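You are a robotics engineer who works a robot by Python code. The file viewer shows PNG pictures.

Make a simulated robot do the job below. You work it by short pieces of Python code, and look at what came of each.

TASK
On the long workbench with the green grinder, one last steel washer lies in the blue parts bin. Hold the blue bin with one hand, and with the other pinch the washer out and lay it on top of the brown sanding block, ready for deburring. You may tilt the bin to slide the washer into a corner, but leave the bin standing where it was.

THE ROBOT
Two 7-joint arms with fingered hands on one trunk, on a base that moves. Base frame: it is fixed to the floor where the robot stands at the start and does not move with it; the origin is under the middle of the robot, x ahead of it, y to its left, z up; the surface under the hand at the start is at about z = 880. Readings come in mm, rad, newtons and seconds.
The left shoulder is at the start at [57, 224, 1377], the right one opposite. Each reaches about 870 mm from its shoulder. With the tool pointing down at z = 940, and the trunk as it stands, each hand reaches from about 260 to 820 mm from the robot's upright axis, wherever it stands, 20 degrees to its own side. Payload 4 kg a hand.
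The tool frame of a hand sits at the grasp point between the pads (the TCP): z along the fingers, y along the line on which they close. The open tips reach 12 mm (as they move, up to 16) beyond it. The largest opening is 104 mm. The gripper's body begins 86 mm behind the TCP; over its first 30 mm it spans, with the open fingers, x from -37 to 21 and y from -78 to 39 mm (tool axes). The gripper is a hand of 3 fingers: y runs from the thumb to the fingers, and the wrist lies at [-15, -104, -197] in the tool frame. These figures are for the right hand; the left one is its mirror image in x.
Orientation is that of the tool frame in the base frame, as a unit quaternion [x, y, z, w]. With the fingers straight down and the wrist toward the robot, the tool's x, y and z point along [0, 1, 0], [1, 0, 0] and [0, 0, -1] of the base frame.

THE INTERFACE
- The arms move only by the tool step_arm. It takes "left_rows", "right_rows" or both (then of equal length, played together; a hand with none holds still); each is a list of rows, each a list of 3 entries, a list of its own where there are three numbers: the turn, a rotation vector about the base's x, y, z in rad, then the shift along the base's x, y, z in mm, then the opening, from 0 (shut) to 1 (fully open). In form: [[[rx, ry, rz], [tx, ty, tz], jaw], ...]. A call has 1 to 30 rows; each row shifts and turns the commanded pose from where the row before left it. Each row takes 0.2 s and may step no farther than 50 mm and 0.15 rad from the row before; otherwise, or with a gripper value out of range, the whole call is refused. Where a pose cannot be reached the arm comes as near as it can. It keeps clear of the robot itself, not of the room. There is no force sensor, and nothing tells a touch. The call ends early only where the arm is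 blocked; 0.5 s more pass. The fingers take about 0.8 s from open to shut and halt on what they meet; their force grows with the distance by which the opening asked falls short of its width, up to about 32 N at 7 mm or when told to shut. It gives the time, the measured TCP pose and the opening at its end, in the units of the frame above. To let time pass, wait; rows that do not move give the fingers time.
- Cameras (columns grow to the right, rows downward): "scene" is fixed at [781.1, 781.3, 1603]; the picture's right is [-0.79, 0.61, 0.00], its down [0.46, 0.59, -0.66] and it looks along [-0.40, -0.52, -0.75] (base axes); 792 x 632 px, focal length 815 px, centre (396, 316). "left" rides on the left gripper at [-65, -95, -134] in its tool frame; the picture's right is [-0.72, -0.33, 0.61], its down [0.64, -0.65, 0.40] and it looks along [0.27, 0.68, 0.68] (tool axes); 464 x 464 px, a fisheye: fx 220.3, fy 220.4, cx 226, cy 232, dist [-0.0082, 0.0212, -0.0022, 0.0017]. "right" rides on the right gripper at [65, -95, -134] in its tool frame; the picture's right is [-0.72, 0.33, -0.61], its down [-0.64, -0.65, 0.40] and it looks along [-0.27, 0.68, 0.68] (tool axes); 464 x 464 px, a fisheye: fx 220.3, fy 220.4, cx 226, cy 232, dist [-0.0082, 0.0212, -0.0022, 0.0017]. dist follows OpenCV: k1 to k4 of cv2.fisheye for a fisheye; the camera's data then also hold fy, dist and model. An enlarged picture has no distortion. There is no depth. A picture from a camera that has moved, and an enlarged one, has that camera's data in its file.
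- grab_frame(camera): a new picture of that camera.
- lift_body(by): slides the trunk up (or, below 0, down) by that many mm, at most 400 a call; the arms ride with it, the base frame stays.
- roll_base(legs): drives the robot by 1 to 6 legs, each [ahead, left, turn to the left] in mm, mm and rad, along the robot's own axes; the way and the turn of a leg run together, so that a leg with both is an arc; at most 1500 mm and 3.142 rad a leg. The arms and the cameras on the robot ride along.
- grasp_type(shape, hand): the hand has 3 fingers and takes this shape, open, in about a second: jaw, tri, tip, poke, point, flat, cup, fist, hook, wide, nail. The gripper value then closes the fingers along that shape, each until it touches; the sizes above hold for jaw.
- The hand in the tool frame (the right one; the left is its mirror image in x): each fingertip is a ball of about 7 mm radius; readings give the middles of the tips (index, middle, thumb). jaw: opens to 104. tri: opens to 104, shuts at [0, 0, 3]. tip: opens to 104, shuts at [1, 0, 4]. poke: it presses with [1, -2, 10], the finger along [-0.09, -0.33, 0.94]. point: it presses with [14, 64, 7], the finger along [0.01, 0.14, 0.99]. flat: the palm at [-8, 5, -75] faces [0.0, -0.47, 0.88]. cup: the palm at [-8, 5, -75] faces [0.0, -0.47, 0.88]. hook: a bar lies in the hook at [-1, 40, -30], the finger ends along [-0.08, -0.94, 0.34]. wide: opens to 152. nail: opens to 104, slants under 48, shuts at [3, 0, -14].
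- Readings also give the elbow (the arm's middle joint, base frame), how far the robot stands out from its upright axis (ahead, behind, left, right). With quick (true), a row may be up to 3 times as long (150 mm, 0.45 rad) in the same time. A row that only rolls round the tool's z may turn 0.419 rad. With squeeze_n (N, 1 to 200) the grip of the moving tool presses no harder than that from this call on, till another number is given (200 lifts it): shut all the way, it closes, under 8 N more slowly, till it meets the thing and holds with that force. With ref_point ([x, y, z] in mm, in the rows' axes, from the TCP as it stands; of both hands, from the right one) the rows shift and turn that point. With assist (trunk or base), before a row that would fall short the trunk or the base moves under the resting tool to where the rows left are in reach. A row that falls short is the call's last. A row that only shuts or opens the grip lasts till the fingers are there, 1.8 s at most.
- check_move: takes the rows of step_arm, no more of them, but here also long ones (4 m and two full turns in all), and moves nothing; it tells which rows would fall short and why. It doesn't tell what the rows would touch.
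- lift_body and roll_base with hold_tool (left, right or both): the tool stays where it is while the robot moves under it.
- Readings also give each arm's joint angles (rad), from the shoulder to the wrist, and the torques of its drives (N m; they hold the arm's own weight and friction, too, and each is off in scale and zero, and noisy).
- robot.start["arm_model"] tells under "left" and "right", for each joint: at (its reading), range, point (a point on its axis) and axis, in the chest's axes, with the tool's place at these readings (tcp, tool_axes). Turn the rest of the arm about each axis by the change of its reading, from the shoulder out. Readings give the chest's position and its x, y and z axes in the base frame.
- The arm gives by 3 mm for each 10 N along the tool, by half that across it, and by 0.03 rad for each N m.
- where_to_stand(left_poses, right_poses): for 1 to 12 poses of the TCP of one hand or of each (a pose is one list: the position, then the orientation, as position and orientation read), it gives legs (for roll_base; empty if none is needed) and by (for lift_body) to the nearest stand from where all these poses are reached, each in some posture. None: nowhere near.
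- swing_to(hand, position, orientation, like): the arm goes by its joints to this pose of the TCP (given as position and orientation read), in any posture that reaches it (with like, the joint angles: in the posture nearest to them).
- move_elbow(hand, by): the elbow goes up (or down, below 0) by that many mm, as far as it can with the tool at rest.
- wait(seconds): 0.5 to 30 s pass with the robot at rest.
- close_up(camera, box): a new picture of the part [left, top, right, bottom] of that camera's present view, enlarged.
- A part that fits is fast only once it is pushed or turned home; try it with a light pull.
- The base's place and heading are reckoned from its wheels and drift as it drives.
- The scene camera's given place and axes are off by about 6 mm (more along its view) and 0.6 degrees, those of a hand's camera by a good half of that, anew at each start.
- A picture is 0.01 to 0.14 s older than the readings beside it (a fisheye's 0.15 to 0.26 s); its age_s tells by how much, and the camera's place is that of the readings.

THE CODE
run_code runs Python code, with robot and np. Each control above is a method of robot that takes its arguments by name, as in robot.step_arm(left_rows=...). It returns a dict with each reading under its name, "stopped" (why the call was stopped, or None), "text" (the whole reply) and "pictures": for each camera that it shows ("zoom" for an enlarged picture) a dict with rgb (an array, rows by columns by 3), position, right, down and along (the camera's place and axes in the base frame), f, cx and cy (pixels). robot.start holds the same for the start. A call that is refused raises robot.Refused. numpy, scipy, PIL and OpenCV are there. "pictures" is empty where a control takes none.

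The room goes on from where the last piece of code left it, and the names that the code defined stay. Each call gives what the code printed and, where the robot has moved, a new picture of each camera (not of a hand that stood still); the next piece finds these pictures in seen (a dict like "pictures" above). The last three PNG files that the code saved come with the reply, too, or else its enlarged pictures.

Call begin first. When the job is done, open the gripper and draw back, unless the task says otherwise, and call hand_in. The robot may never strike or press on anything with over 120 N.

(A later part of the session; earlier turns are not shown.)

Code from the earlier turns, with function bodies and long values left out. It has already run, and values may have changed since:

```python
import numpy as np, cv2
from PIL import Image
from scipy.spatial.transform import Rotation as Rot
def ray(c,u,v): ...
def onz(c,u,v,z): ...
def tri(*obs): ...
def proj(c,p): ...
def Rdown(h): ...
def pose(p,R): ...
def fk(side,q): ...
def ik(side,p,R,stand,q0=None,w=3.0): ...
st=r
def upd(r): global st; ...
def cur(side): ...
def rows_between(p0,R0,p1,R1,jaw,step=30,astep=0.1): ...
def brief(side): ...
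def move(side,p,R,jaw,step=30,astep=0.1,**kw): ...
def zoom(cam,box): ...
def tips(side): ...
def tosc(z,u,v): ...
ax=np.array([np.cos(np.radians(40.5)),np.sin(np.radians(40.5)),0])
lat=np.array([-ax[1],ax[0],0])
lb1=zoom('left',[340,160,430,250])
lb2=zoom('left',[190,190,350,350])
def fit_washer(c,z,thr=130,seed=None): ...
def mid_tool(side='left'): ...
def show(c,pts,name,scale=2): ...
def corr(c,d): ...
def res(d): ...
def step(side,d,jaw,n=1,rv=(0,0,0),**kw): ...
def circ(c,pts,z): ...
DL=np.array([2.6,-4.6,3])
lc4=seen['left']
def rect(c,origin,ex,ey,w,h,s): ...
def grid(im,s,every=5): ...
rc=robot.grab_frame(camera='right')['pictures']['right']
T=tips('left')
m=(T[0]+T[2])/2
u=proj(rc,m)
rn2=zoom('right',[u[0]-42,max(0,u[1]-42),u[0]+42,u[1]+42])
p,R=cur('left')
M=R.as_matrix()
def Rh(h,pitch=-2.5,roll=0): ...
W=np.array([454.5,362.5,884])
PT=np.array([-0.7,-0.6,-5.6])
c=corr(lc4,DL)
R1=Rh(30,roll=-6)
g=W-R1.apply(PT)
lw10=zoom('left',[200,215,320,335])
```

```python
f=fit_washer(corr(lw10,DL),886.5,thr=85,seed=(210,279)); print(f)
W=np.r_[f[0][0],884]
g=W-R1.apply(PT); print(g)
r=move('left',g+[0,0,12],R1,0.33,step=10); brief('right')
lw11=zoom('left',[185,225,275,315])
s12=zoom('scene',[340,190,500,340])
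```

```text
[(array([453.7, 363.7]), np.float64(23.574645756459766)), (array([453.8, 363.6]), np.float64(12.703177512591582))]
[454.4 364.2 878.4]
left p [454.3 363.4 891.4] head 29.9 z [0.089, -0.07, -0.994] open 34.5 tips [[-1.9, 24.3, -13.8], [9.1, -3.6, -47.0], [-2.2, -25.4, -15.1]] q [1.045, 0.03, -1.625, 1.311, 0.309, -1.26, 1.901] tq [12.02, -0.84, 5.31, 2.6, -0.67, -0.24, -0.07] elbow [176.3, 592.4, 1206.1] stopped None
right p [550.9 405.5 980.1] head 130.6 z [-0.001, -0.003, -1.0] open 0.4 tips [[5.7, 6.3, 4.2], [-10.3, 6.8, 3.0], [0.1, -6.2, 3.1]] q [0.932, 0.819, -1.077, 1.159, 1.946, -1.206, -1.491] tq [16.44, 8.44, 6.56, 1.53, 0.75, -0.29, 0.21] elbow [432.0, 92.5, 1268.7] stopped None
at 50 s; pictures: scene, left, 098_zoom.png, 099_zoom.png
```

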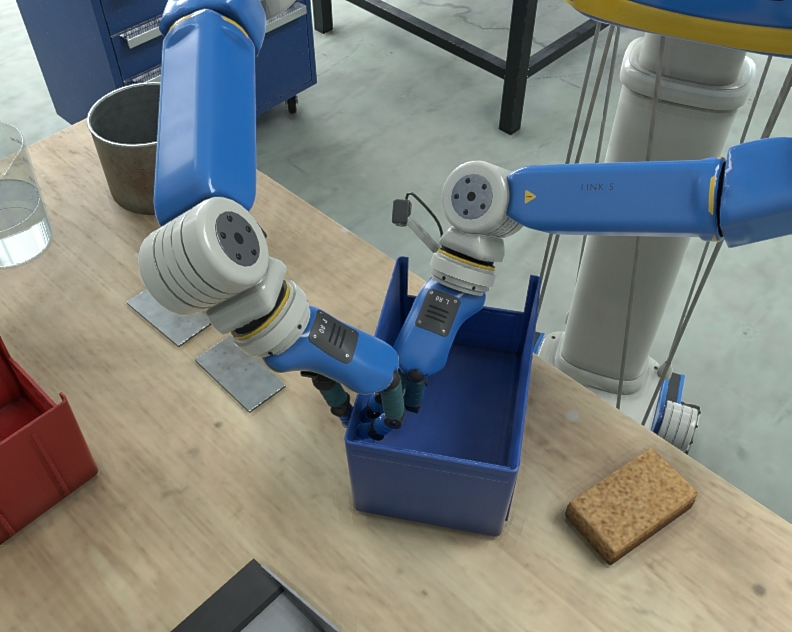

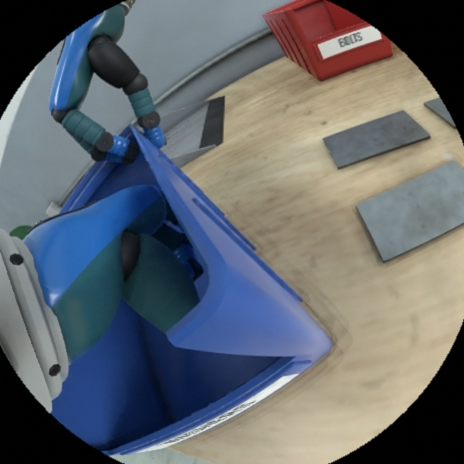

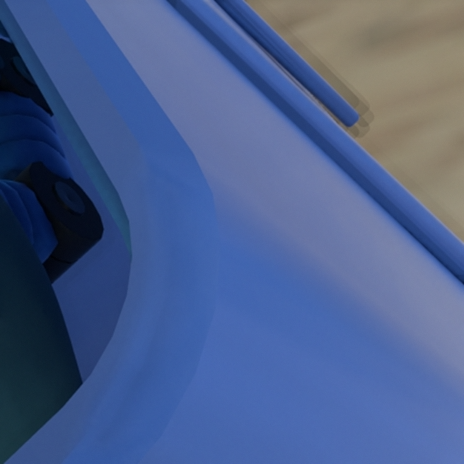

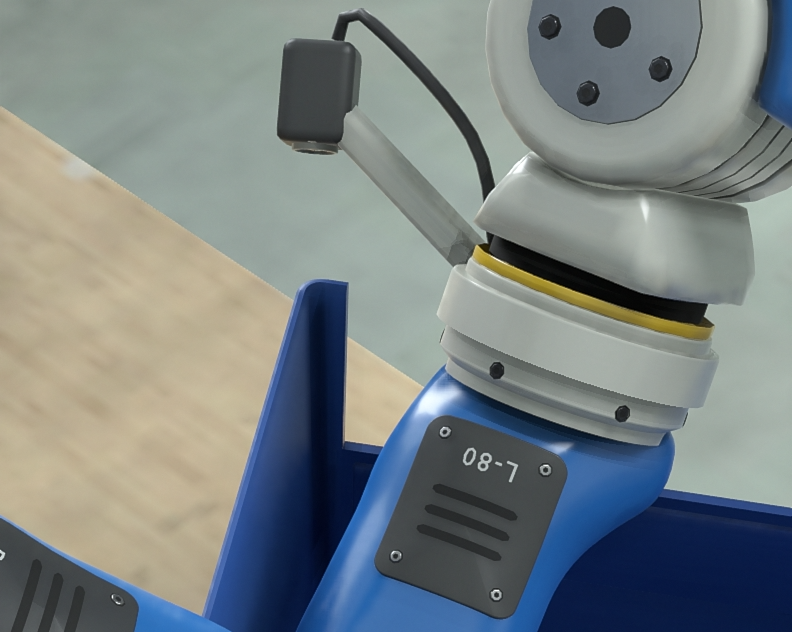

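```python
r=step('left',[0,0.5,-9],0.33,n=2)
for i in range(4):
    r=step('left',[0,0,-1.5],0.33)
    if st['left_joint torques'][4]>-0.3: break
brief('right')
```

```text
left p [453.8 364.9 882.6] head 29.8 z [0.087, -0.069, -0.994] open 34.5 tips [[-1.9, 24.3, -13.8], [9.1, -3.6, -47.0], [-2.2, -25.4, -15.1]] q [1.031, 0.019, -1.632, 1.281, 0.298, -1.239, 1.901] tq [12.4, -1.7, 5.16, 2.4, -0.65, -0.29, -0.06] elbow [174.1, 586.7, 1199.9] stopped None
left p [453.9 364.2 880.3] head 29.8 z [0.091, -0.069, -0.993] open 34.5 tips [[-1.9, 24.3, -13.8], [9.1, -3.6, -47.0], [-2.2, -25.4, -15.1]] q [1.028, 0.019, -1.634, 1.278, 0.295, -1.236, 1.902] tq [12.14, -2.02, 5.07, 2.25, -0.63, -0.25, -0.07] elbow [175.9, 586.9, 1200.0] stopped None
left p [454.4 364.3 879. ] head 29.8 z [0.091, -0.069, -0.993] open 34.5 tips [[-1.9, 24.3, -13.8], [9.1, -3.6, -47.0], [-2.2, -25.4, -15.1]] q [1.026, 0.016, -1.635, 1.269, 0.293, -1.232, 1.901] tq [12.04, -1.94, 5.07, 2.33, -0.64, -0.24, -0.06] elbow [175.5, 586.7, 1200.0] stopped None
left p [454.5 364.3 877.4] head 29.8 z [0.091, -0.069, -0.993] open 34.5 tips [[-1.9, 24.3, -13.8], [9.1, -3.6, -47.0], [-2.2, -25.4, -15.1]] q [1.025, 0.017, -1.635, 1.267, 0.291, -1.23, 1.901] tq [11.65, -2.09, 4.98, 2.02, -0.55, -0.22, -0.12] elbow [173.9, 585.1, 1197.1] stopped None
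left p [454.8 364.9 876.7] head 29.9 z [0.089, -0.07, -0.994] open 34.6 tips [[-1.9, 24.3, -13.8], [9.1, -3.6, -47.0], [-0.9, -24.7, -15.3]] q [1.023, 0.014, -1.635, 1.262, 0.291, -1.227, 1.899] tq [11.0, -1.59, 4.65, 1.84, -0.28, -0.1, -0.13] elbow [175.2, 586.0, 1197.9] stopped None
right p [550.9 405.5 980. ] head 130.6 z [0.0, 0.0, -1.0] open 0.4 tips [[5.7, 6.3, 4.2], [-10.3, 6.8, 3.0], [0.1, -6.2, 3.1]] q [0.932, 0.819, -1.077, 1.159, 1.946, -1.206, -1.492] tq [16.68, 7.95, 7.0, 1.35, 0.98, -0.39, 0.17] elbow [430.8, 93.4, 1269.1] stopped None
at 53 s; pictures: scene, left
```

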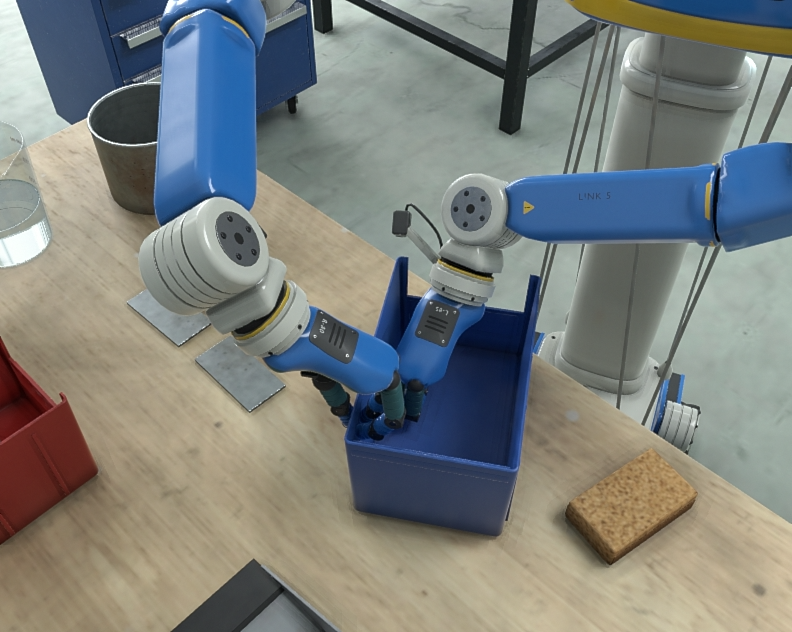

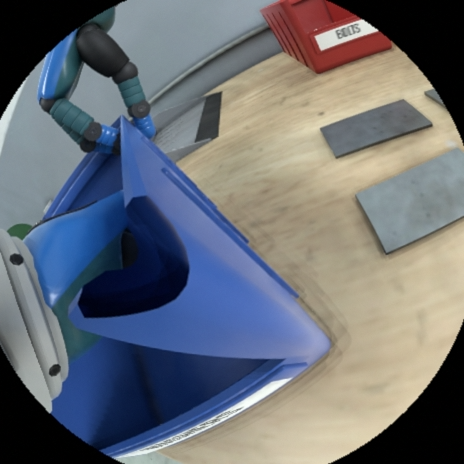

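```python
r=step('left',[0,0,0],0.0,squeeze_n=4)
r=step('left',[0,0,0],0.0,n=2)
if 15<st['left_opening']<24:
    rows=[[[0,0,0],[0,0,5],0.0]]+[[[0,0,0],(11*lat+5*ax).tolist(),0.0] for _ in range(4)]
    r=upd(robot.step_arm(left_rows=rows)); brief('left')
lw12=zoom('left',[185,225,275,315]); print(st['clock'])
```

```text
left p [453.6 363.4 877.4] head 29.8 z [0.089, -0.07, -0.994] open 17.7 tips [[-2.6, 16.1, -12.5], [8.6, -3.3, -51.8], [-1.9, -19.1, -14.8]] q [1.023, 0.014, -1.635, 1.262, 0.291, -1.227, 1.901] tq [11.43, -0.33, 4.31, 1.36, -0.41, -0.32, -0.13] elbow [175.2, 586.0, 1197.9] stopped None
left p [453.8 363.6 877.4] head 29.9 z [0.089, -0.07, -0.994] open 17.9 tips [[-2.6, 16.1, -12.5], [9.4, -2.6, -54.2], [-1.9, -19.1, -14.8]] q [1.023, 0.014, -1.635, 1.262, 0.291, -1.227, 1.901] tq [11.29, -0.71, 4.24, 1.46, -0.38, -0.39, -0.12] elbow [175.2, 586.0, 1197.9] stopped None
left p [441.5 412.  880.4] head 30.0 z [0.089, -0.07, -0.994] open 17.7 tips [[-2.6, 16.1, -12.5], [9.4, -2.6, -54.2], [-1.9, -19.1, -14.8]] q [1.023, 0.162, -1.644, 1.41, 0.279, -1.225, 1.911] tq [13.22, -0.84, 5.56, 2.13, -0.51, -0.38, -0.12] elbow [159.3, 633.8, 1202.0] stopped None
56.2
at 56 s; pictures: scene, left, 110_zoom.png
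```

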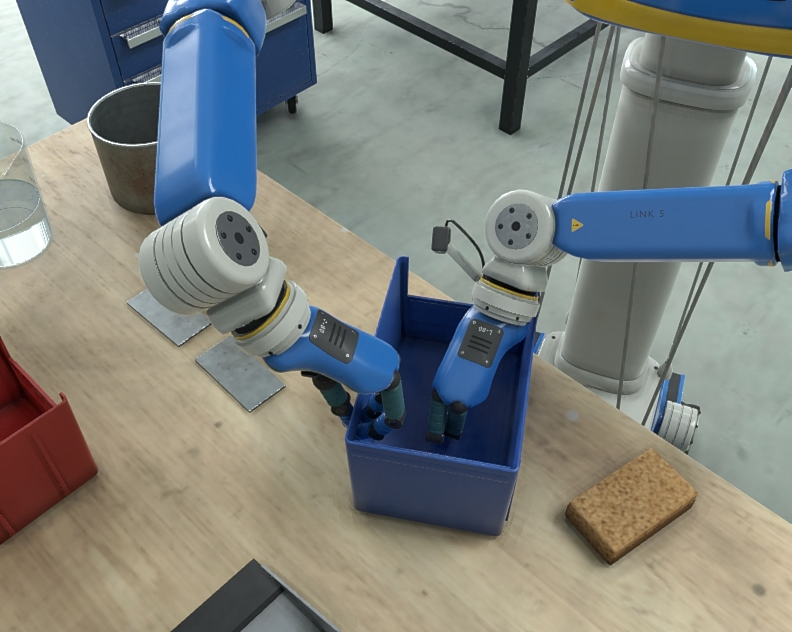

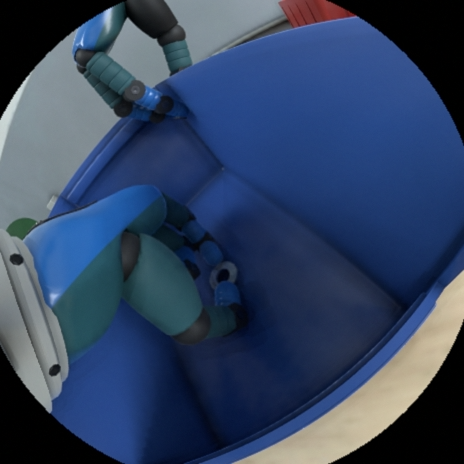

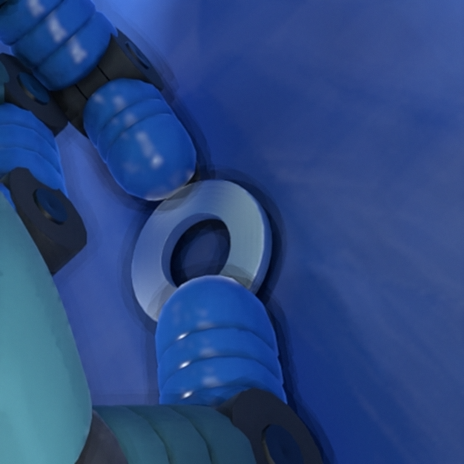

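```python
p,R=cur('left')
r=move('left',p+[0,0,8],Rh(30),0.0,astep=0.04)
ims=[]
for i in range(6):
    z=zoom('left',[195,240,255,300]); ims.append(z['rgb'])
    print(st['clock'],st['left_opening'],st['left_fingertips'])
    if i<5: upd(robot.wait(seconds=1.0))
Image.fromarray(np.vstack([np.hstack(ims[:3]),np.hstack(ims[3:])])).save('creep.png')
```

```text
left p [440.5 411.2 889.3] head 30.1 z [0.038, 0.026, -0.999] open 17.7 tips [[-2.6, 16.1, -12.5], [9.4, -2.6, -54.2], [-1.9, -19.1, -14.8]] q [1.058, 0.11, -1.639, 1.377, 0.34, -1.326, 1.84] tq [13.1, -0.82, 5.59, 2.3, -0.49, -0.43, -0.11] elbow [172.2, 614.0, 1210.7] stopped None
57.2 17.7 [[-2.6, 16.1, -12.5], [9.4, -2.6, -54.2], [-1.9, -19.1, -14.8]]
58.2 17.7 [[-2.6, 16.1, -12.5], [9.4, -2.6, -54.2], [-1.9, -19.1, -14.8]]
59.2 17.7 [[-2.6, 16.1, -12.5], [9.4, -2.6, -54.2], [-1.9, -19.1, -14.8]]
60.2 17.7 [[-2.6, 16.1, -12.5], [9.4, -2.6, -54.2], [-1.9, -19.1, -14.8]]
61.2 17.7 [[-2.6, 16.1, -12.5], [9.4, -2.6, -54.2], [-1.9, -19.1, -14.8]]
62.2 17.7 [[-2.6, 16.1, -12.5], [9.4, -2.6, -54.2], [-1.9, -19.1, -14.8]]
at 62 s; pictures: scene, left, creep.png
```

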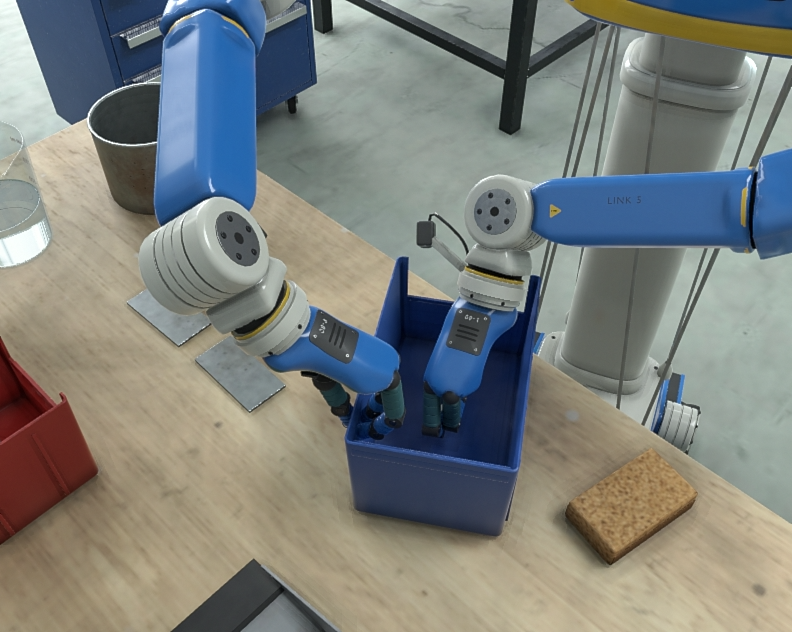

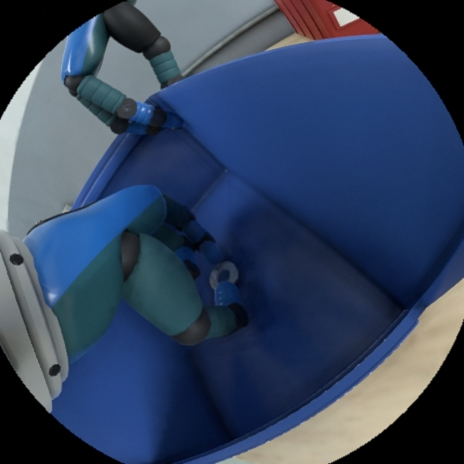

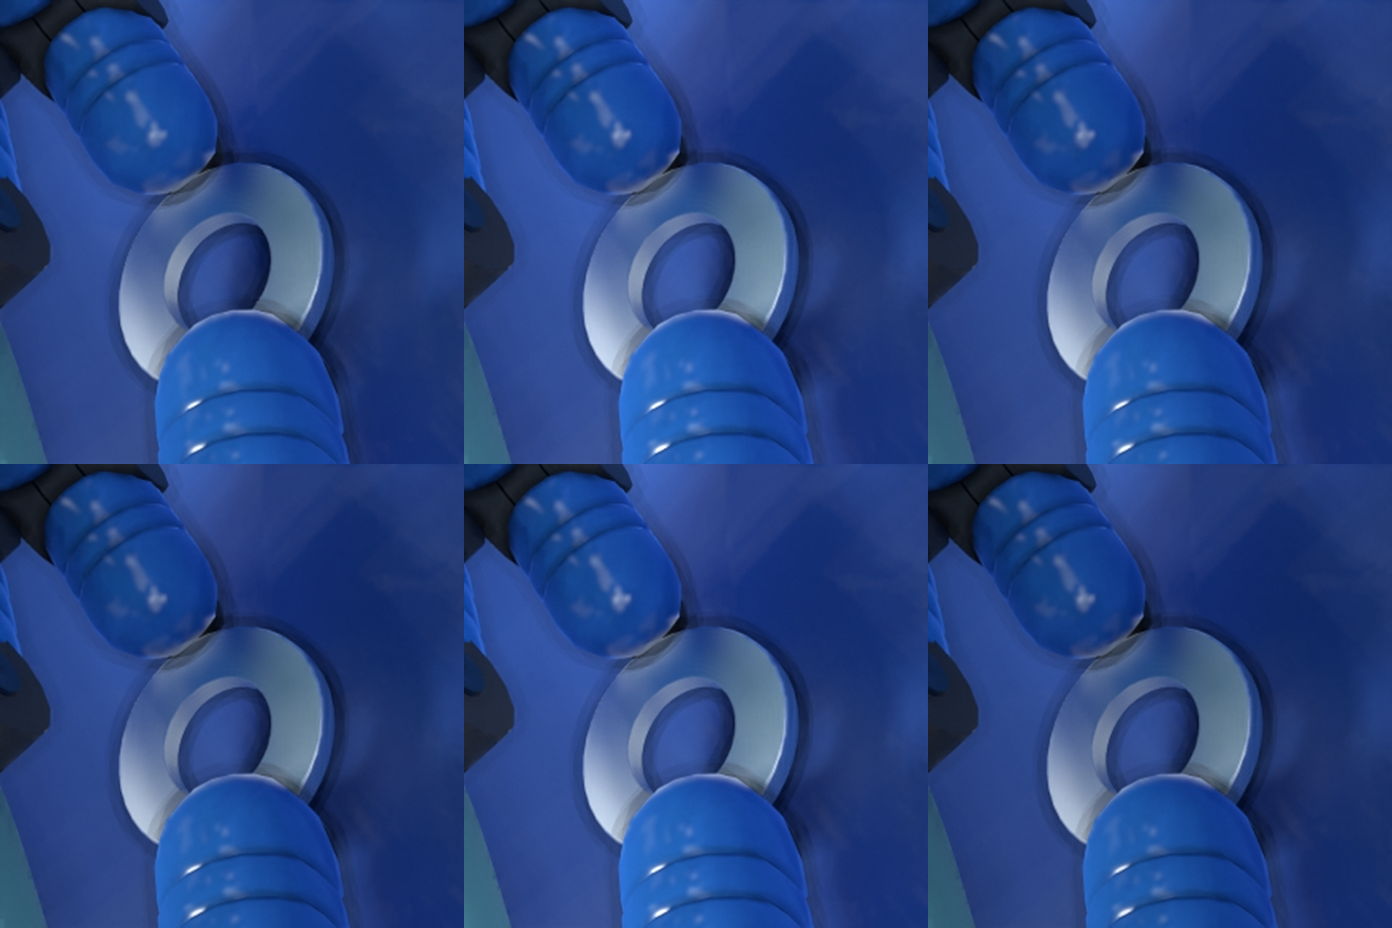

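```python
ims=[zoom('left',[195,240,255,300])['rgb']]
for k in range(2):
    ds=[[0,0,8],[0,0,8],[0,0,-8],[0,0,-8],(-10*lat),(10*lat),(-10*ax),(10*ax)]
    r=upd(robot.step_arm(left_rows=[[[0,0,0],[float(a) for a in d],0.0] for d in ds],squeeze_n=4)); brief('left')
    ims.append(zoom('left',[195,240,255,300])['rgb'])
Image.fromarray(np.hstack(ims)).save('creep.png')
```

```text
left p [441.8 410.6 890.8] head 30.1 z [0.035, 0.028, -0.999] open 17.7 tips [[-2.6, 16.1, -12.5], [9.4, -2.6, -54.2], [-1.9, -19.1, -14.8]] q [1.058, 0.112, -1.637, 1.377, 0.342, -1.326, 1.838] tq [13.29, -0.32, 5.53, 2.57, -0.59, -0.28, -0.1] elbow [171.6, 615.5, 1212.5] stopped None
left p [440.7 414.  888.3] head 30.0 z [0.038, 0.029, -0.999] open 17.7 tips [[-2.6, 16.1, -12.5], [9.4, -2.6, -54.2], [-1.9, -19.1, -14.8]] q [1.075, 0.11, -1.655, 1.377, 0.358, -1.321, 1.852] tq [12.31, 0.13, 5.36, 2.28, -0.55, -0.34, -0.08] elbow [176.0, 614.1, 1214.2] stopped None
at 66 s; pictures: scene, creep.png
```

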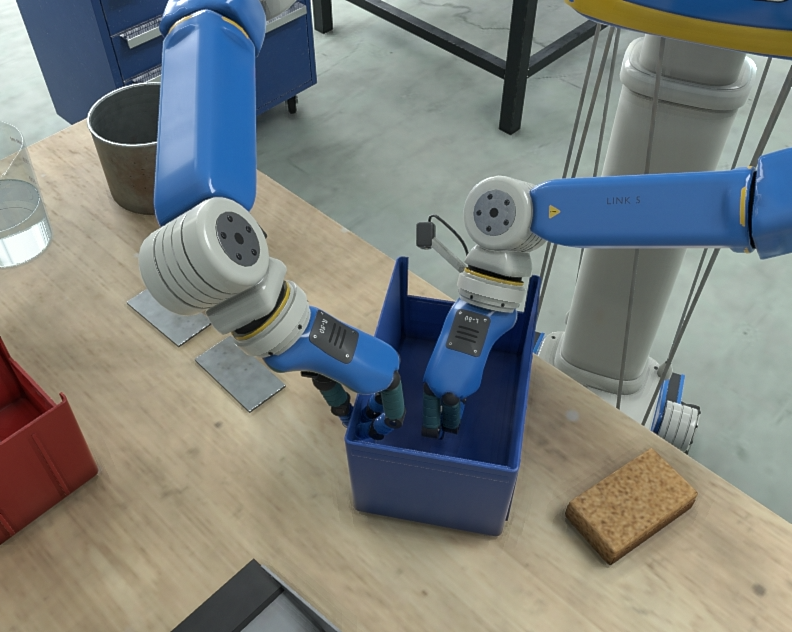

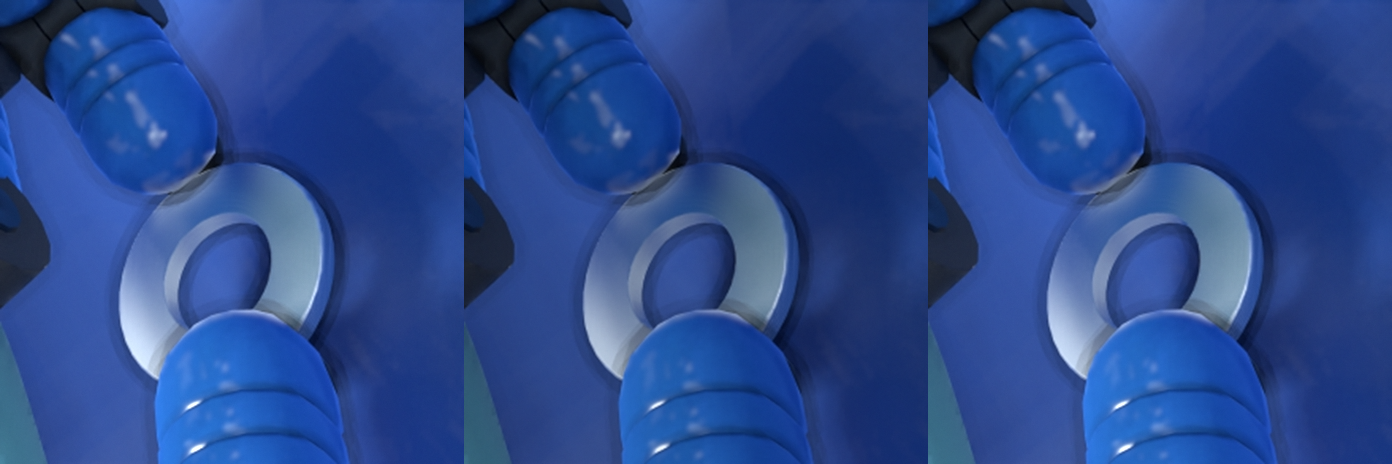

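```python
c1,c2=corr(lb1,DL),corr(lb2,DL)
C=[tri((c1,74,180),(c2,236,205)),tri((c1,211,137),(c2,344,192)),tri((c1,298,312),(c2,382,427)),tri((c1,129,340),(c2,246,412))]
blk=np.mean([c[0] for c in C],0); print('block',blk)
ims=[]
r=step('left',np.array([0,0,64])-8*ax,0.0,n=8,squeeze_n=4); ims.append(zoom('left',[195,240,255,300])['rgb'])
if st['left_opening']>15:
    r=step('left',np.array([0,0,72]),0.0,n=9,squeeze_n=4); ims.append(zoom('left',[195,240,255,300])['rgb'])
brief('right')
Image.fromarray(np.hstack(ims)).save('creep.png')
```

```text
block [369.5 598.2 910.9]
left p [434.  405.7 955.4] head 30.0 z [0.037, 0.025, -0.999] open 17.7 tips [[-3.2, 15.0, -12.8], [9.4, -2.5, -55.1], [-1.7, -18.1, -14.8]] q [1.152, 0.178, -1.576, 1.576, 0.429, -1.468, 1.836] tq [13.48, 0.31, 6.15, 1.86, -0.56, -0.39, -0.12] elbow [184.5, 636.1, 1240.7] stopped None
left p [ 435.3  406.3 1026.9] head 30.0 z [0.037, 0.025, -0.999] open 17.7 tips [[-3.2, 15.0, -12.8], [9.4, -2.5, -55.1], [-1.7, -18.1, -14.8]] q [1.239, 0.23, -1.471, 1.712, 0.525, -1.585, 1.796] tq [13.91, 1.62, 6.75, 2.04, -0.59, -0.43, -0.03] elbow [194.8, 650.9, 1273.1] stopped None
right p [550.8 405.6 980.2] head 130.6 z [0.0, 0.0, -1.0] open 0.4 tips [[6.0, 6.2, 4.9], [-11.1, 6.9, 3.4], [0.1, -6.2, 3.1]] q [0.932, 0.822, -1.077, 1.162, 1.946, -1.208, -1.489] tq [16.52, 9.03, 7.15, 1.34, 0.76, -0.29, 0.21] elbow [431.3, 95.1, 1264.2] stopped None
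at 70 s; pictures: scene, left, creep.png
```

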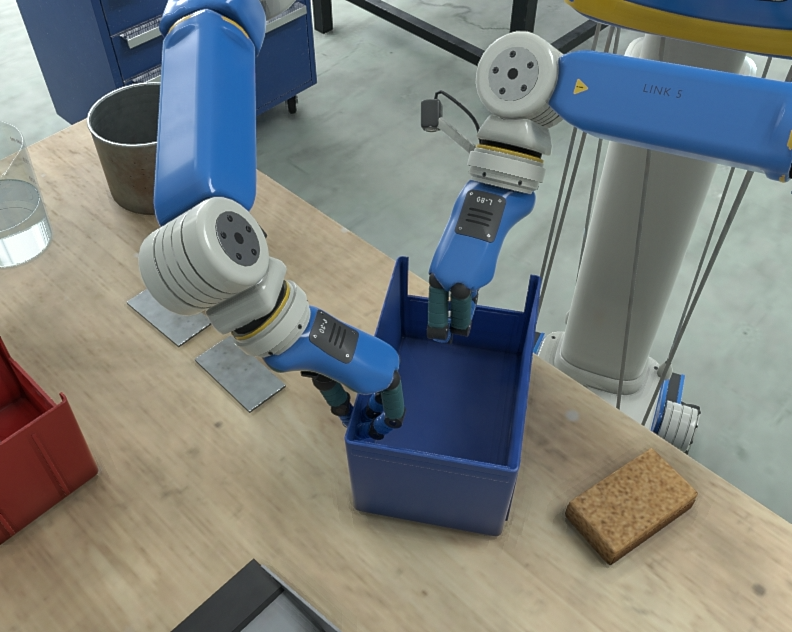

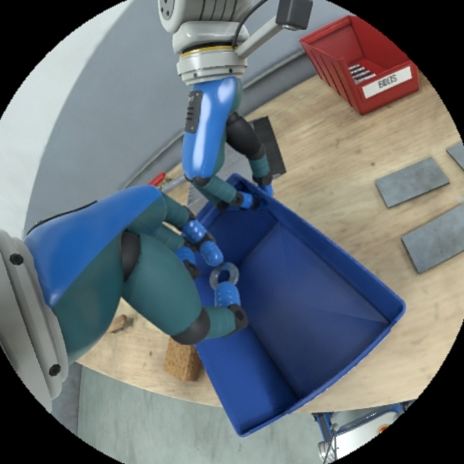

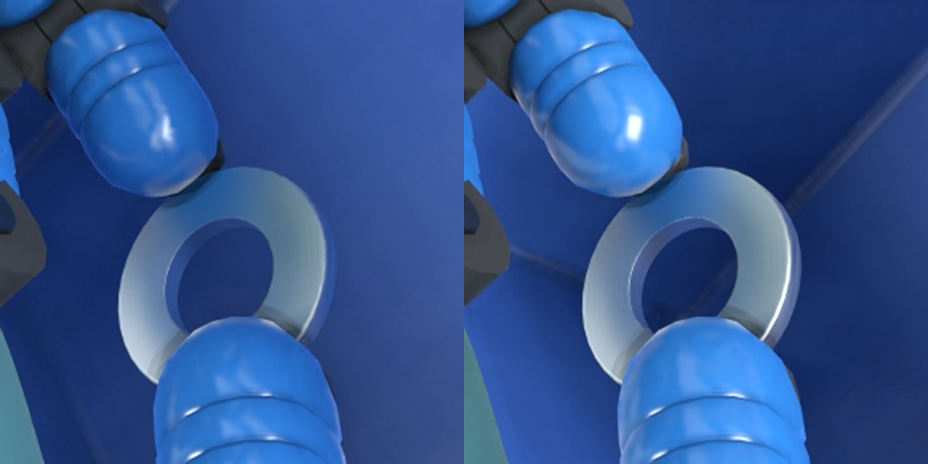

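```python
R2=Rh(30); PW=np.array([-2.5,-1.2,-5.0])
g=blk-R2.apply(PW); print(g)
r=move('left',[g[0],g[1],1026],R2,0.0,step=14,squeeze_n=4)
if st['left_opening']>15:
    r=move('left',[g[0],g[1],g[2]+25],R2,0.0,step=11,squeeze_n=4)
lb3=zoom('left',[160,170,330,370])
s13=zoom('scene',[550,400,730,580])
```

```text
[369.5 601.1 905.9]
left p [ 368.1  602.7 1023.4] head 30.0 z [0.037, 0.025, -0.999] open 16.4 tips [[-3.2, 15.0, -12.8], [9.4, -2.5, -55.1], [-1.9, -18.3, -13.9]] q [1.147, 0.848, -1.51, 2.065, 0.478, -1.328, 1.703] tq [13.59, 3.68, 6.27, 1.71, -0.57, -0.35, -0.08] elbow [66.9, 798.0, 1315.2] stopped None
left p [370.8 599.8 929.8] head 30.0 z [0.04, 0.021, -0.999] open 16.4 tips [[-3.2, 15.0, -12.8], [9.4, -2.5, -55.1], [-1.9, -18.3, -13.9]] q [1.014, 0.726, -1.595, 1.859, 0.295, -1.21, 1.761] tq [12.69, 3.58, 5.73, 2.42, -0.64, -0.32, -0.03] elbow [75.1, 776.2, 1260.5] stopped None
at 76 s; pictures: scene, left, 138_zoom.png, 139_zoom.png
```

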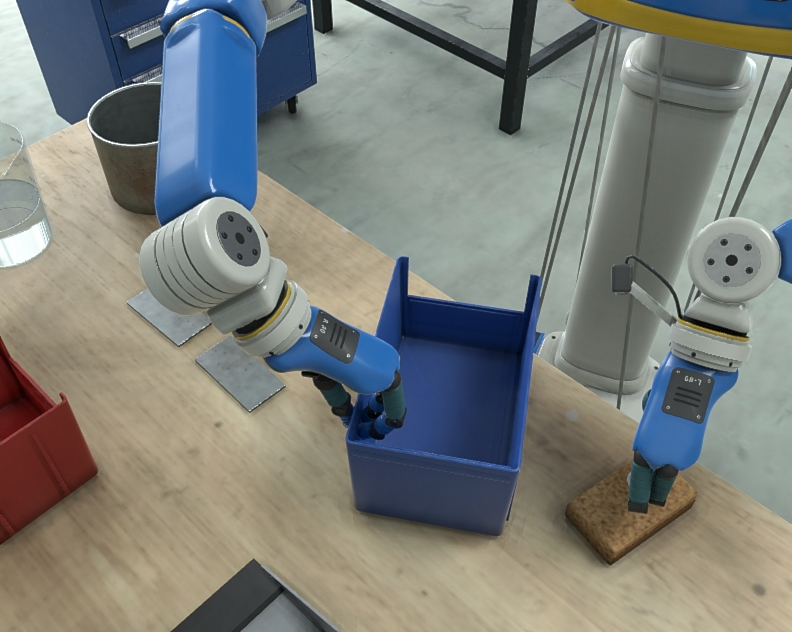

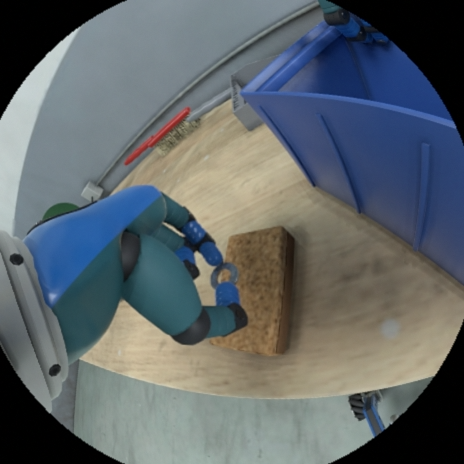

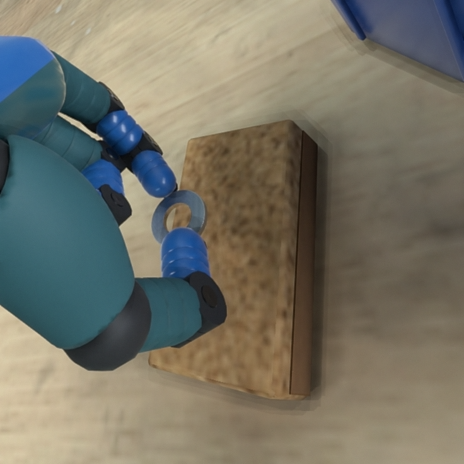

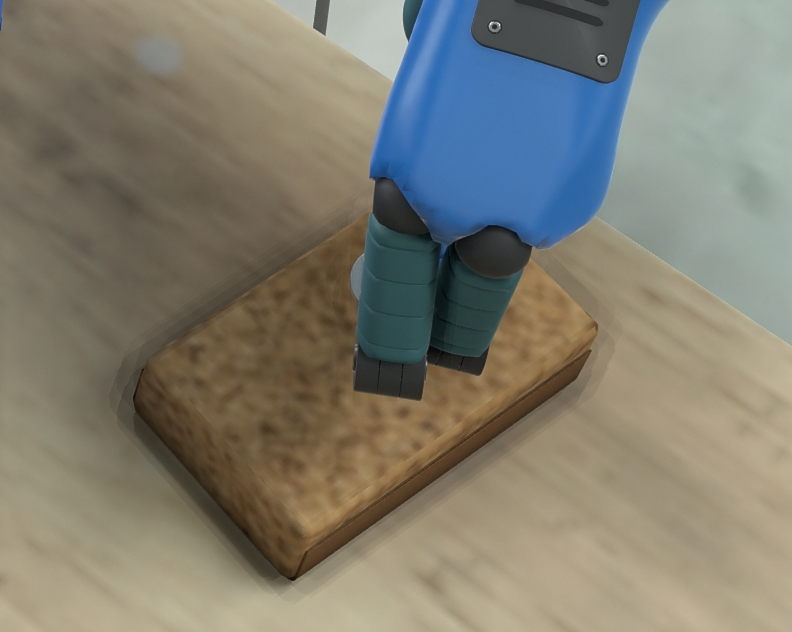

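```python
c3=corr(lb3,DL)
C=[tri((c1,74,180),(c2,236,205),(c3,188,140)),tri((c1,211,137),(c2,344,192),(c3,291,121)),tri((c1,298,312),(c2,382,427),(c3,289,398)),tri((c1,129,340),(c2,246,412),(c3,149,364))]
print(C); blk=np.mean([c[0] for c in C],0); print('block',blk)
p,R=cur('left'); print('washer now',p+R.apply(PW))
r=step('left',[0,0,(blk[2]-5+6)-p[2]],0.0,n=3,squeeze_n=4)
t0=st['left_joint torques'][4]
for i in range(7):
    r=step('left',[0,0,-1.5],0.0,squeeze_n=4)
    if st['left_joint torques'][4]>t0+0.13 or st['left_opening']<14: break
lb4=zoom('left',[185,225,275,315])
```

```text
[(array([427.1, 624. , 907.5]), [0.9, 1.4, 1.2]), (array([421.2, 563.7, 907.5]), [0.6, 1.2, 1.0]), (array([315.1, 571.2, 903. ]), [2.1, 2.5, 2.6]), (array([320. , 632.1, 908.6]), [1.4, 1.8, 1.7])]
block [370.8 597.7 906.6]
washer now [370.8 596.9 934.7]
left p [371.1 599.8 907.8] head 30.0 z [0.04, 0.021, -0.999] open 16.4 tips [[-3.2, 15.0, -12.8], [9.4, -2.5, -55.1], [-1.9, -18.3, -13.9]] q [0.979, 0.698, -1.604, 1.801, 0.255, -1.178, 1.768] tq [12.62, 3.42, 5.7, 2.53, -0.6, -0.26, -0.1] elbow [70.9, 767.8, 1245.6] stopped None
left p [370.9 599.6 907.4] head 30.0 z [0.04, 0.021, -0.999] open 16.4 tips [[-3.2, 15.0, -12.8], [9.4, -2.5, -55.1], [-1.9, -18.3, -13.9]] q [0.977, 0.698, -1.604, 1.799, 0.255, -1.178, 1.768] tq [12.36, 3.2, 5.62, 2.1, -0.64, -0.23, -0.07] elbow [70.9, 767.8, 1245.6] stopped None
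left p [369.8 598.9 906.5] head 30.0 z [0.04, 0.021, -0.999] open 16.4 tips [[-3.2, 15.0, -12.8], [9.4, -2.5, -55.1], [-1.9, -18.3, -13.9]] q [0.974, 0.695, -1.604, 1.796, 0.251, -1.175, 1.768] tq [12.53, 3.24, 5.47, 2.29, -0.54, -0.26, -0.07] elbow [73.1, 767.2, 1245.0] stopped None
left p [370.9 599.9 904.6] head 30.0 z [0.04, 0.021, -0.999] open 16.4 tips [[-3.2, 15.0, -12.8], [9.4, -2.5, -55.1], [-1.9, -18.3, -13.9]] q [0.972, 0.695, -1.604, 1.792, 0.248, -1.173, 1.768] tq [11.97, 3.39, 5.16, 2.25, -0.32, -0.25, -0.1] elbow [72.4, 768.0, 1245.4] stopped None
at 79 s; pictures: scene, left, 145_zoom.png
```

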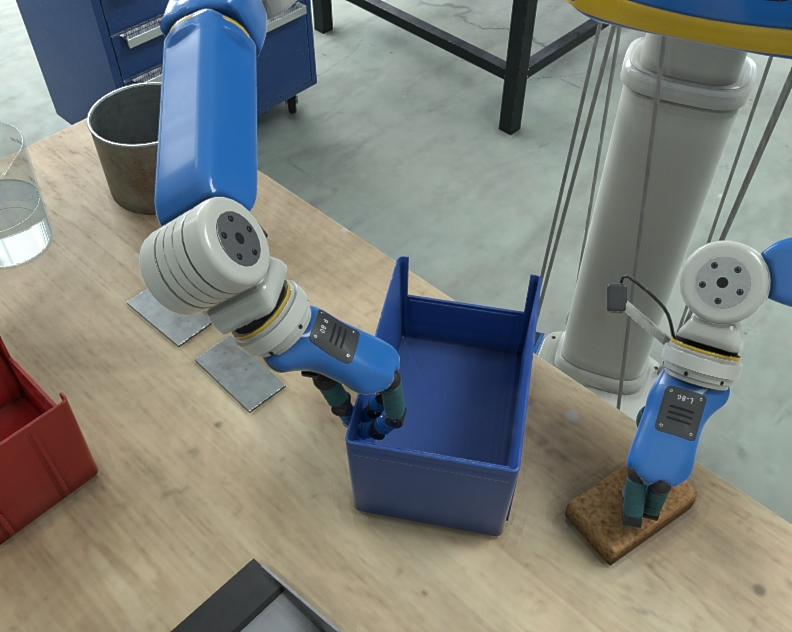

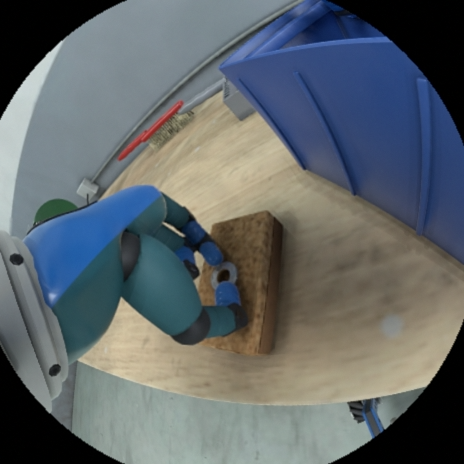

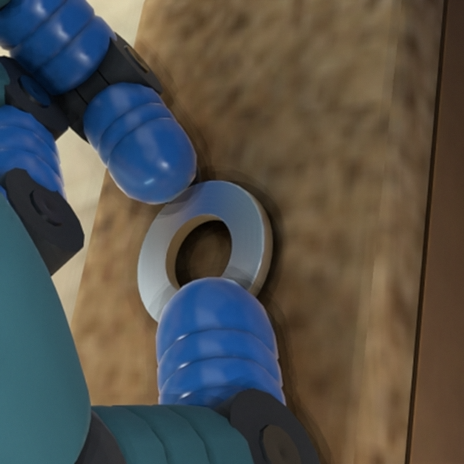

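```python
rows=[[[0,0,0],[0,0,1.5],0.0],[[0,0,0],[0,0,0],0.22],[[0,0,0],[0,0,0],0.29],[[0,0,0],[0,0,0],0.35],[[0,0,0],[0,0,0],0.35]]
r=upd(robot.step_arm(left_rows=rows)); brief('left')
a1=zoom('left',[185,225,275,315])
if st['left_opening']>30:
    r=step('left',[0,0,24],0.35,n=3)
    r=step('left',[0,0,100],0.35,n=5)
a2=zoom('scene',[550,430,710,580])
```

```text
left p [370.3 599.2 906. ] head 30.0 z [0.04, 0.021, -0.999] open 35.6 tips [[-1.9, 26.1, -12.7], [8.5, -4.1, -47.4], [-1.0, -26.1, -15.6]] q [0.972, 0.695, -1.604, 1.796, 0.25, -1.175, 1.768] tq [12.94, 3.66, 5.65, 2.41, -0.54, -0.31, -0.07] elbow [72.4, 768.0, 1245.4] stopped None
left p [371.7 599.2 929.3] head 30.0 z [0.04, 0.021, -0.999] open 35.6 tips [[-1.9, 26.1, -12.7], [8.5, -4.1, -47.4], [-1.0, -26.1, -15.6]] q [1.016, 0.731, -1.597, 1.864, 0.293, -1.21, 1.763] tq [13.2, 3.81, 5.93, 2.32, -0.52, -0.36, -0.1] elbow [70.1, 775.9, 1258.0] stopped None
left p [ 368.7  598.5 1029.7] head 30.0 z [0.04, 0.021, -0.999] open 35.6 tips [[-1.9, 26.1, -12.7], [8.5, -4.1, -47.4], [-1.0, -26.1, -15.6]] q [1.168, 0.846, -1.508, 2.079, 0.496, -1.339, 1.712] tq [13.31, 3.86, 6.29, 1.31, -0.5, -0.34, -0.12] elbow [70.0, 796.8, 1317.1] stopped None
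at 83 s; pictures: scene, left, 148_zoom.png, 151_zoom.png
```

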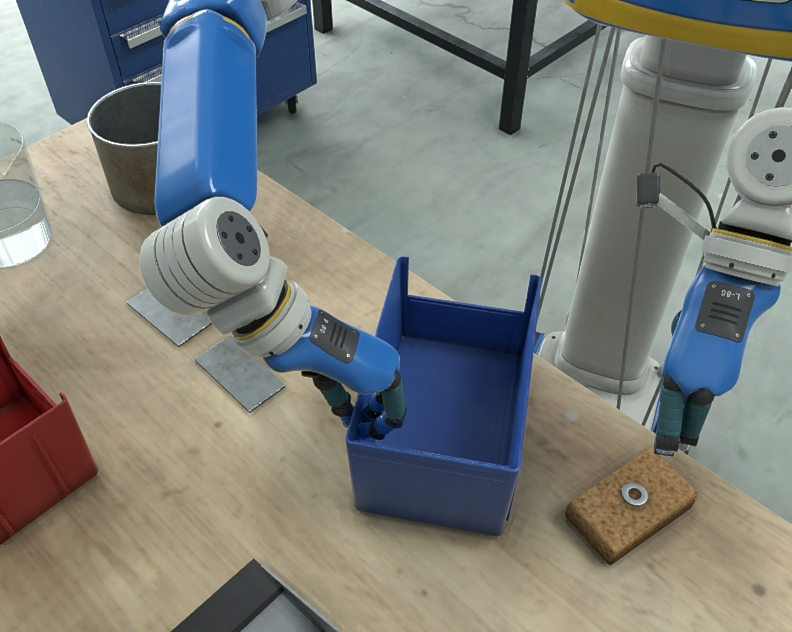

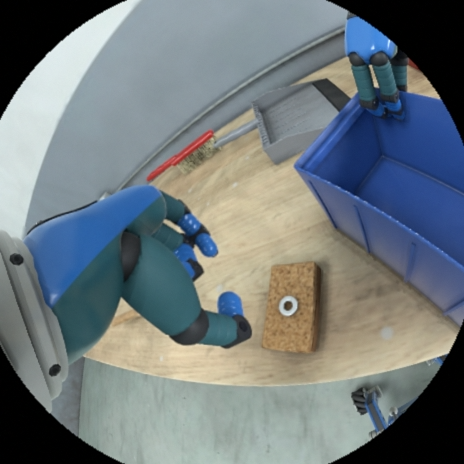

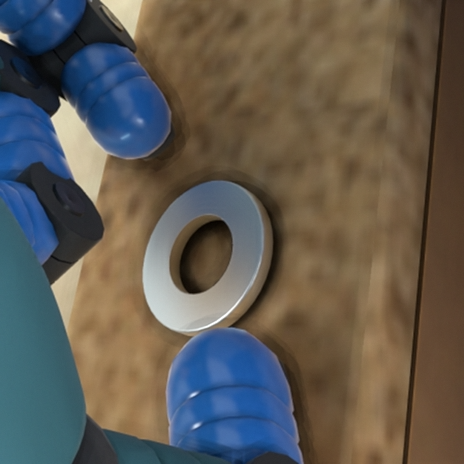

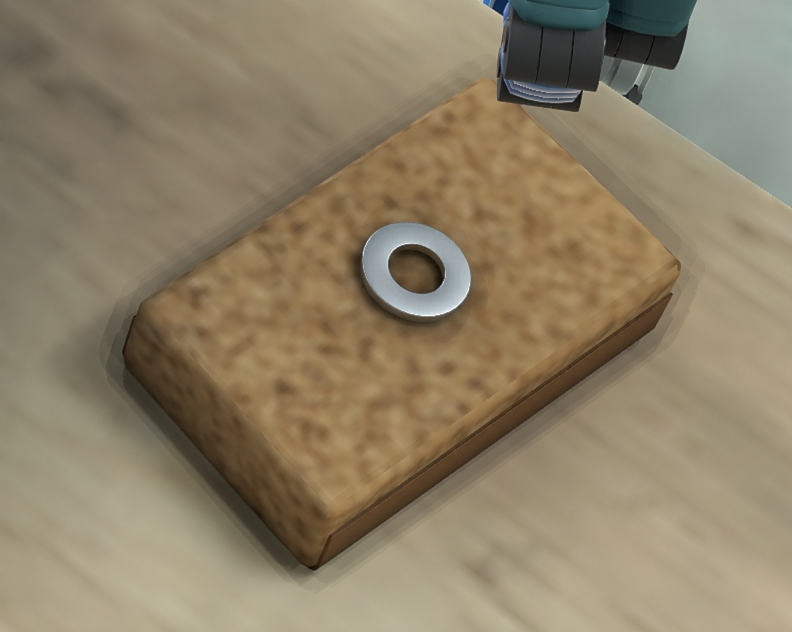

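```python
im=a2['rgb'].astype(int); m=((im[:,:,2]>im[:,:,0]-8)&(im[:,:,2]>110)).astype(np.uint8); m[:200]=0; m[:,:330]=0; m[:,500:]=0; m[350:]=0
cs,_=cv2.findContours(m,cv2.RETR_CCOMP,cv2.CHAIN_APPROX_NONE)
for cc in cs:
    if len(cc)>80:
        P=np.array([onz(a2,u,v,912)[:2] for u,v in cc[:,0,:]],np.float32); print(cv2.fitEllipse(P))
r=upd(robot.step_arm(right_rows=[[[0,0,0],[0,0,0],j] for j in (0.1,0.2,0.35,0.35)])); brief('right')
if st['right_opening']>28:
    r=step('right',[0,0,130],0.35,n=7)
    r=step('right',-70*lat+np.array([0,0,20]),1.0,n=4)
r=step('left',[-70,70,70],1.0,n=6)
upd(robot.wait(seconds=2))
f1=zoom('scene',[330,240,570,550]); f2=zoom('scene',[550,430,710,580])
```

```text
((367.1446533203125, 615.7952880859375), (23.398906707763672, 23.879375457763672), 28.780315399169922)
((367.0718688964844, 615.7896118164062), (12.761756896972656, 12.923161506652832), 102.7918701171875)
right p [547.7 406.6 980.9] head 130.6 z [0.001, -0.002, -1.0] open 35.3 tips [[6.2, 25.2, 3.5], [-11.1, 24.5, 4.3], [-1.6, -25.7, 3.0]] q [0.934, 0.824, -1.075, 1.168, 1.946, -1.208, -1.485] tq [15.54, 8.37, 6.41, 1.05, 0.53, -0.12, 0.22] elbow [431.4, 93.6, 1265.5] stopped None
right p [ 546.9  406.8 1112.8] head 130.6 z [0.001, -0.002, -1.0] open 35.3 tips [[6.2, 25.2, 3.5], [-11.1, 24.5, 4.3], [-1.6, -25.7, 3.0]] q [1.075, 0.983, -1.026, 1.37, 2.023, -1.321, -1.293] tq [15.57, 8.12, 7.31, 0.13, 0.64, -0.15, 0.12] elbow [444.8, 68.5, 1328.0] stopped None
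right p [ 594.4  353.  1130.5] head 130.6 z [0.0, 0.0, -1.0] open 98.3 tips [[6.3, 53.8, 3.6], [-10.6, 59.3, 4.5], [0.8, -60.2, 2.6]] q [1.073, 1.031, -0.972, 1.225, 2.059, -1.457, -1.435] tq [16.24, 9.45, 7.03, 0.57, 0.61, -0.1, 0.24] elbow [442.5, 54.7, 1338.1] stopped None
left p [ 300.7  670.  1099.1] head 30.0 z [0.041, 0.02, -0.999] open 92.6 tips [[-0.2, 58.5, 2.1], [8.5, -4.1, -47.4], [-0.6, -58.8, 1.7]] q [1.183, 1.246, -1.442, 2.342, 0.613, -1.241, 1.611] tq [11.67, 4.62, 5.88, 0.64, -0.48, -0.31, -0.1] elbow [-29.5, 840.1, 1385.9] stopped None
at 94 s; pictures: scene, right, left, 158_zoom.png, 159_zoom.png
```

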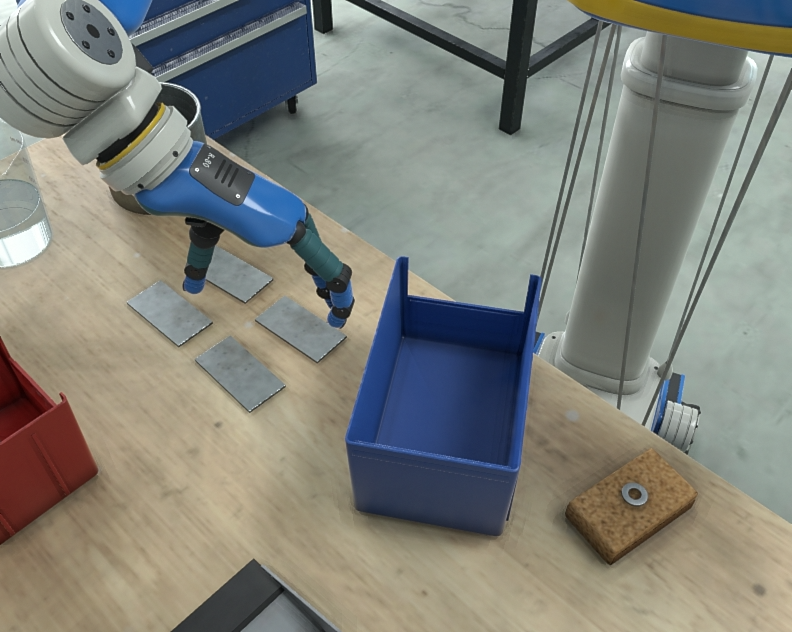

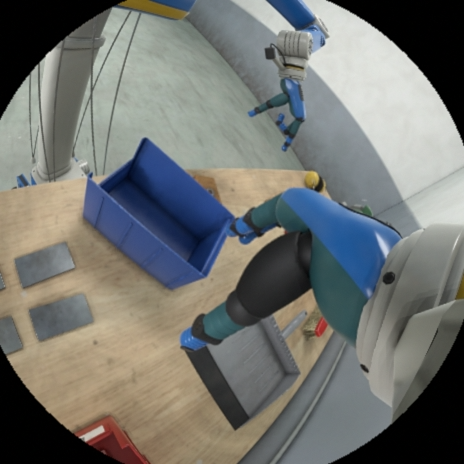

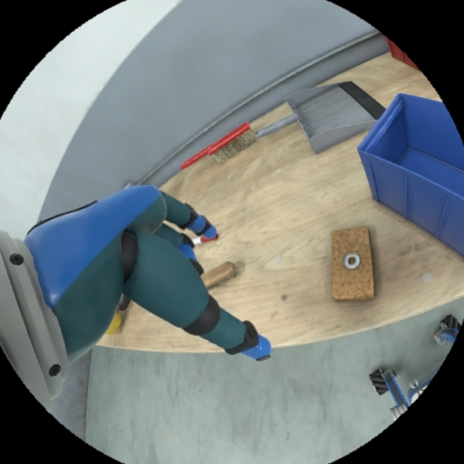

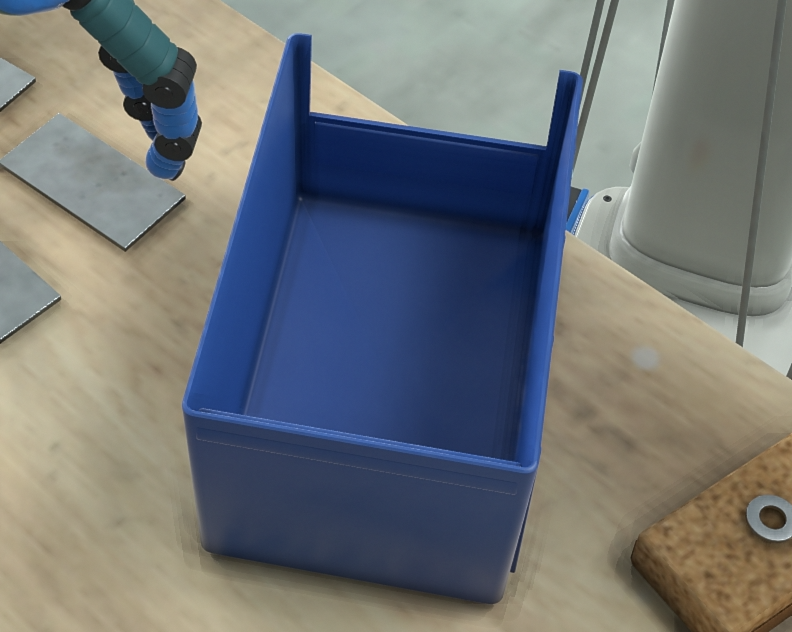

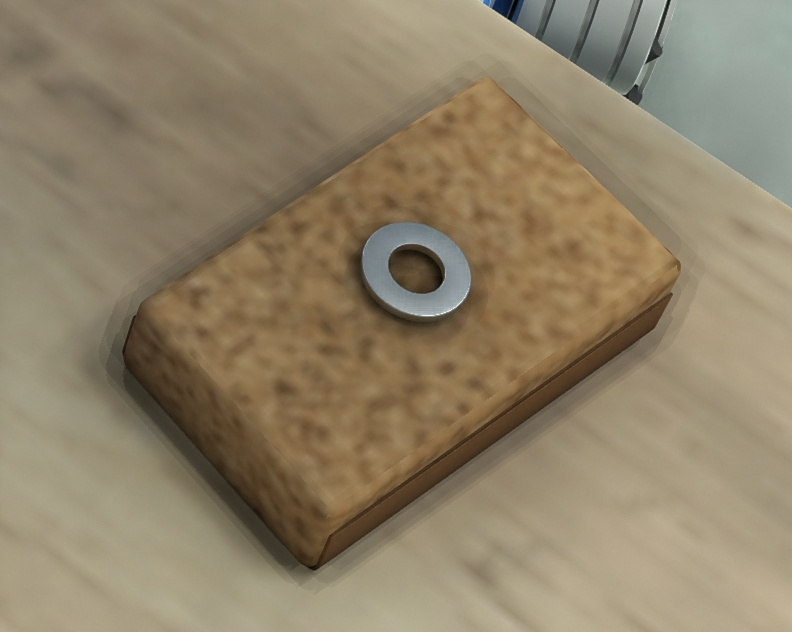

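Request:
hand_in()

```text
Handed in.
```

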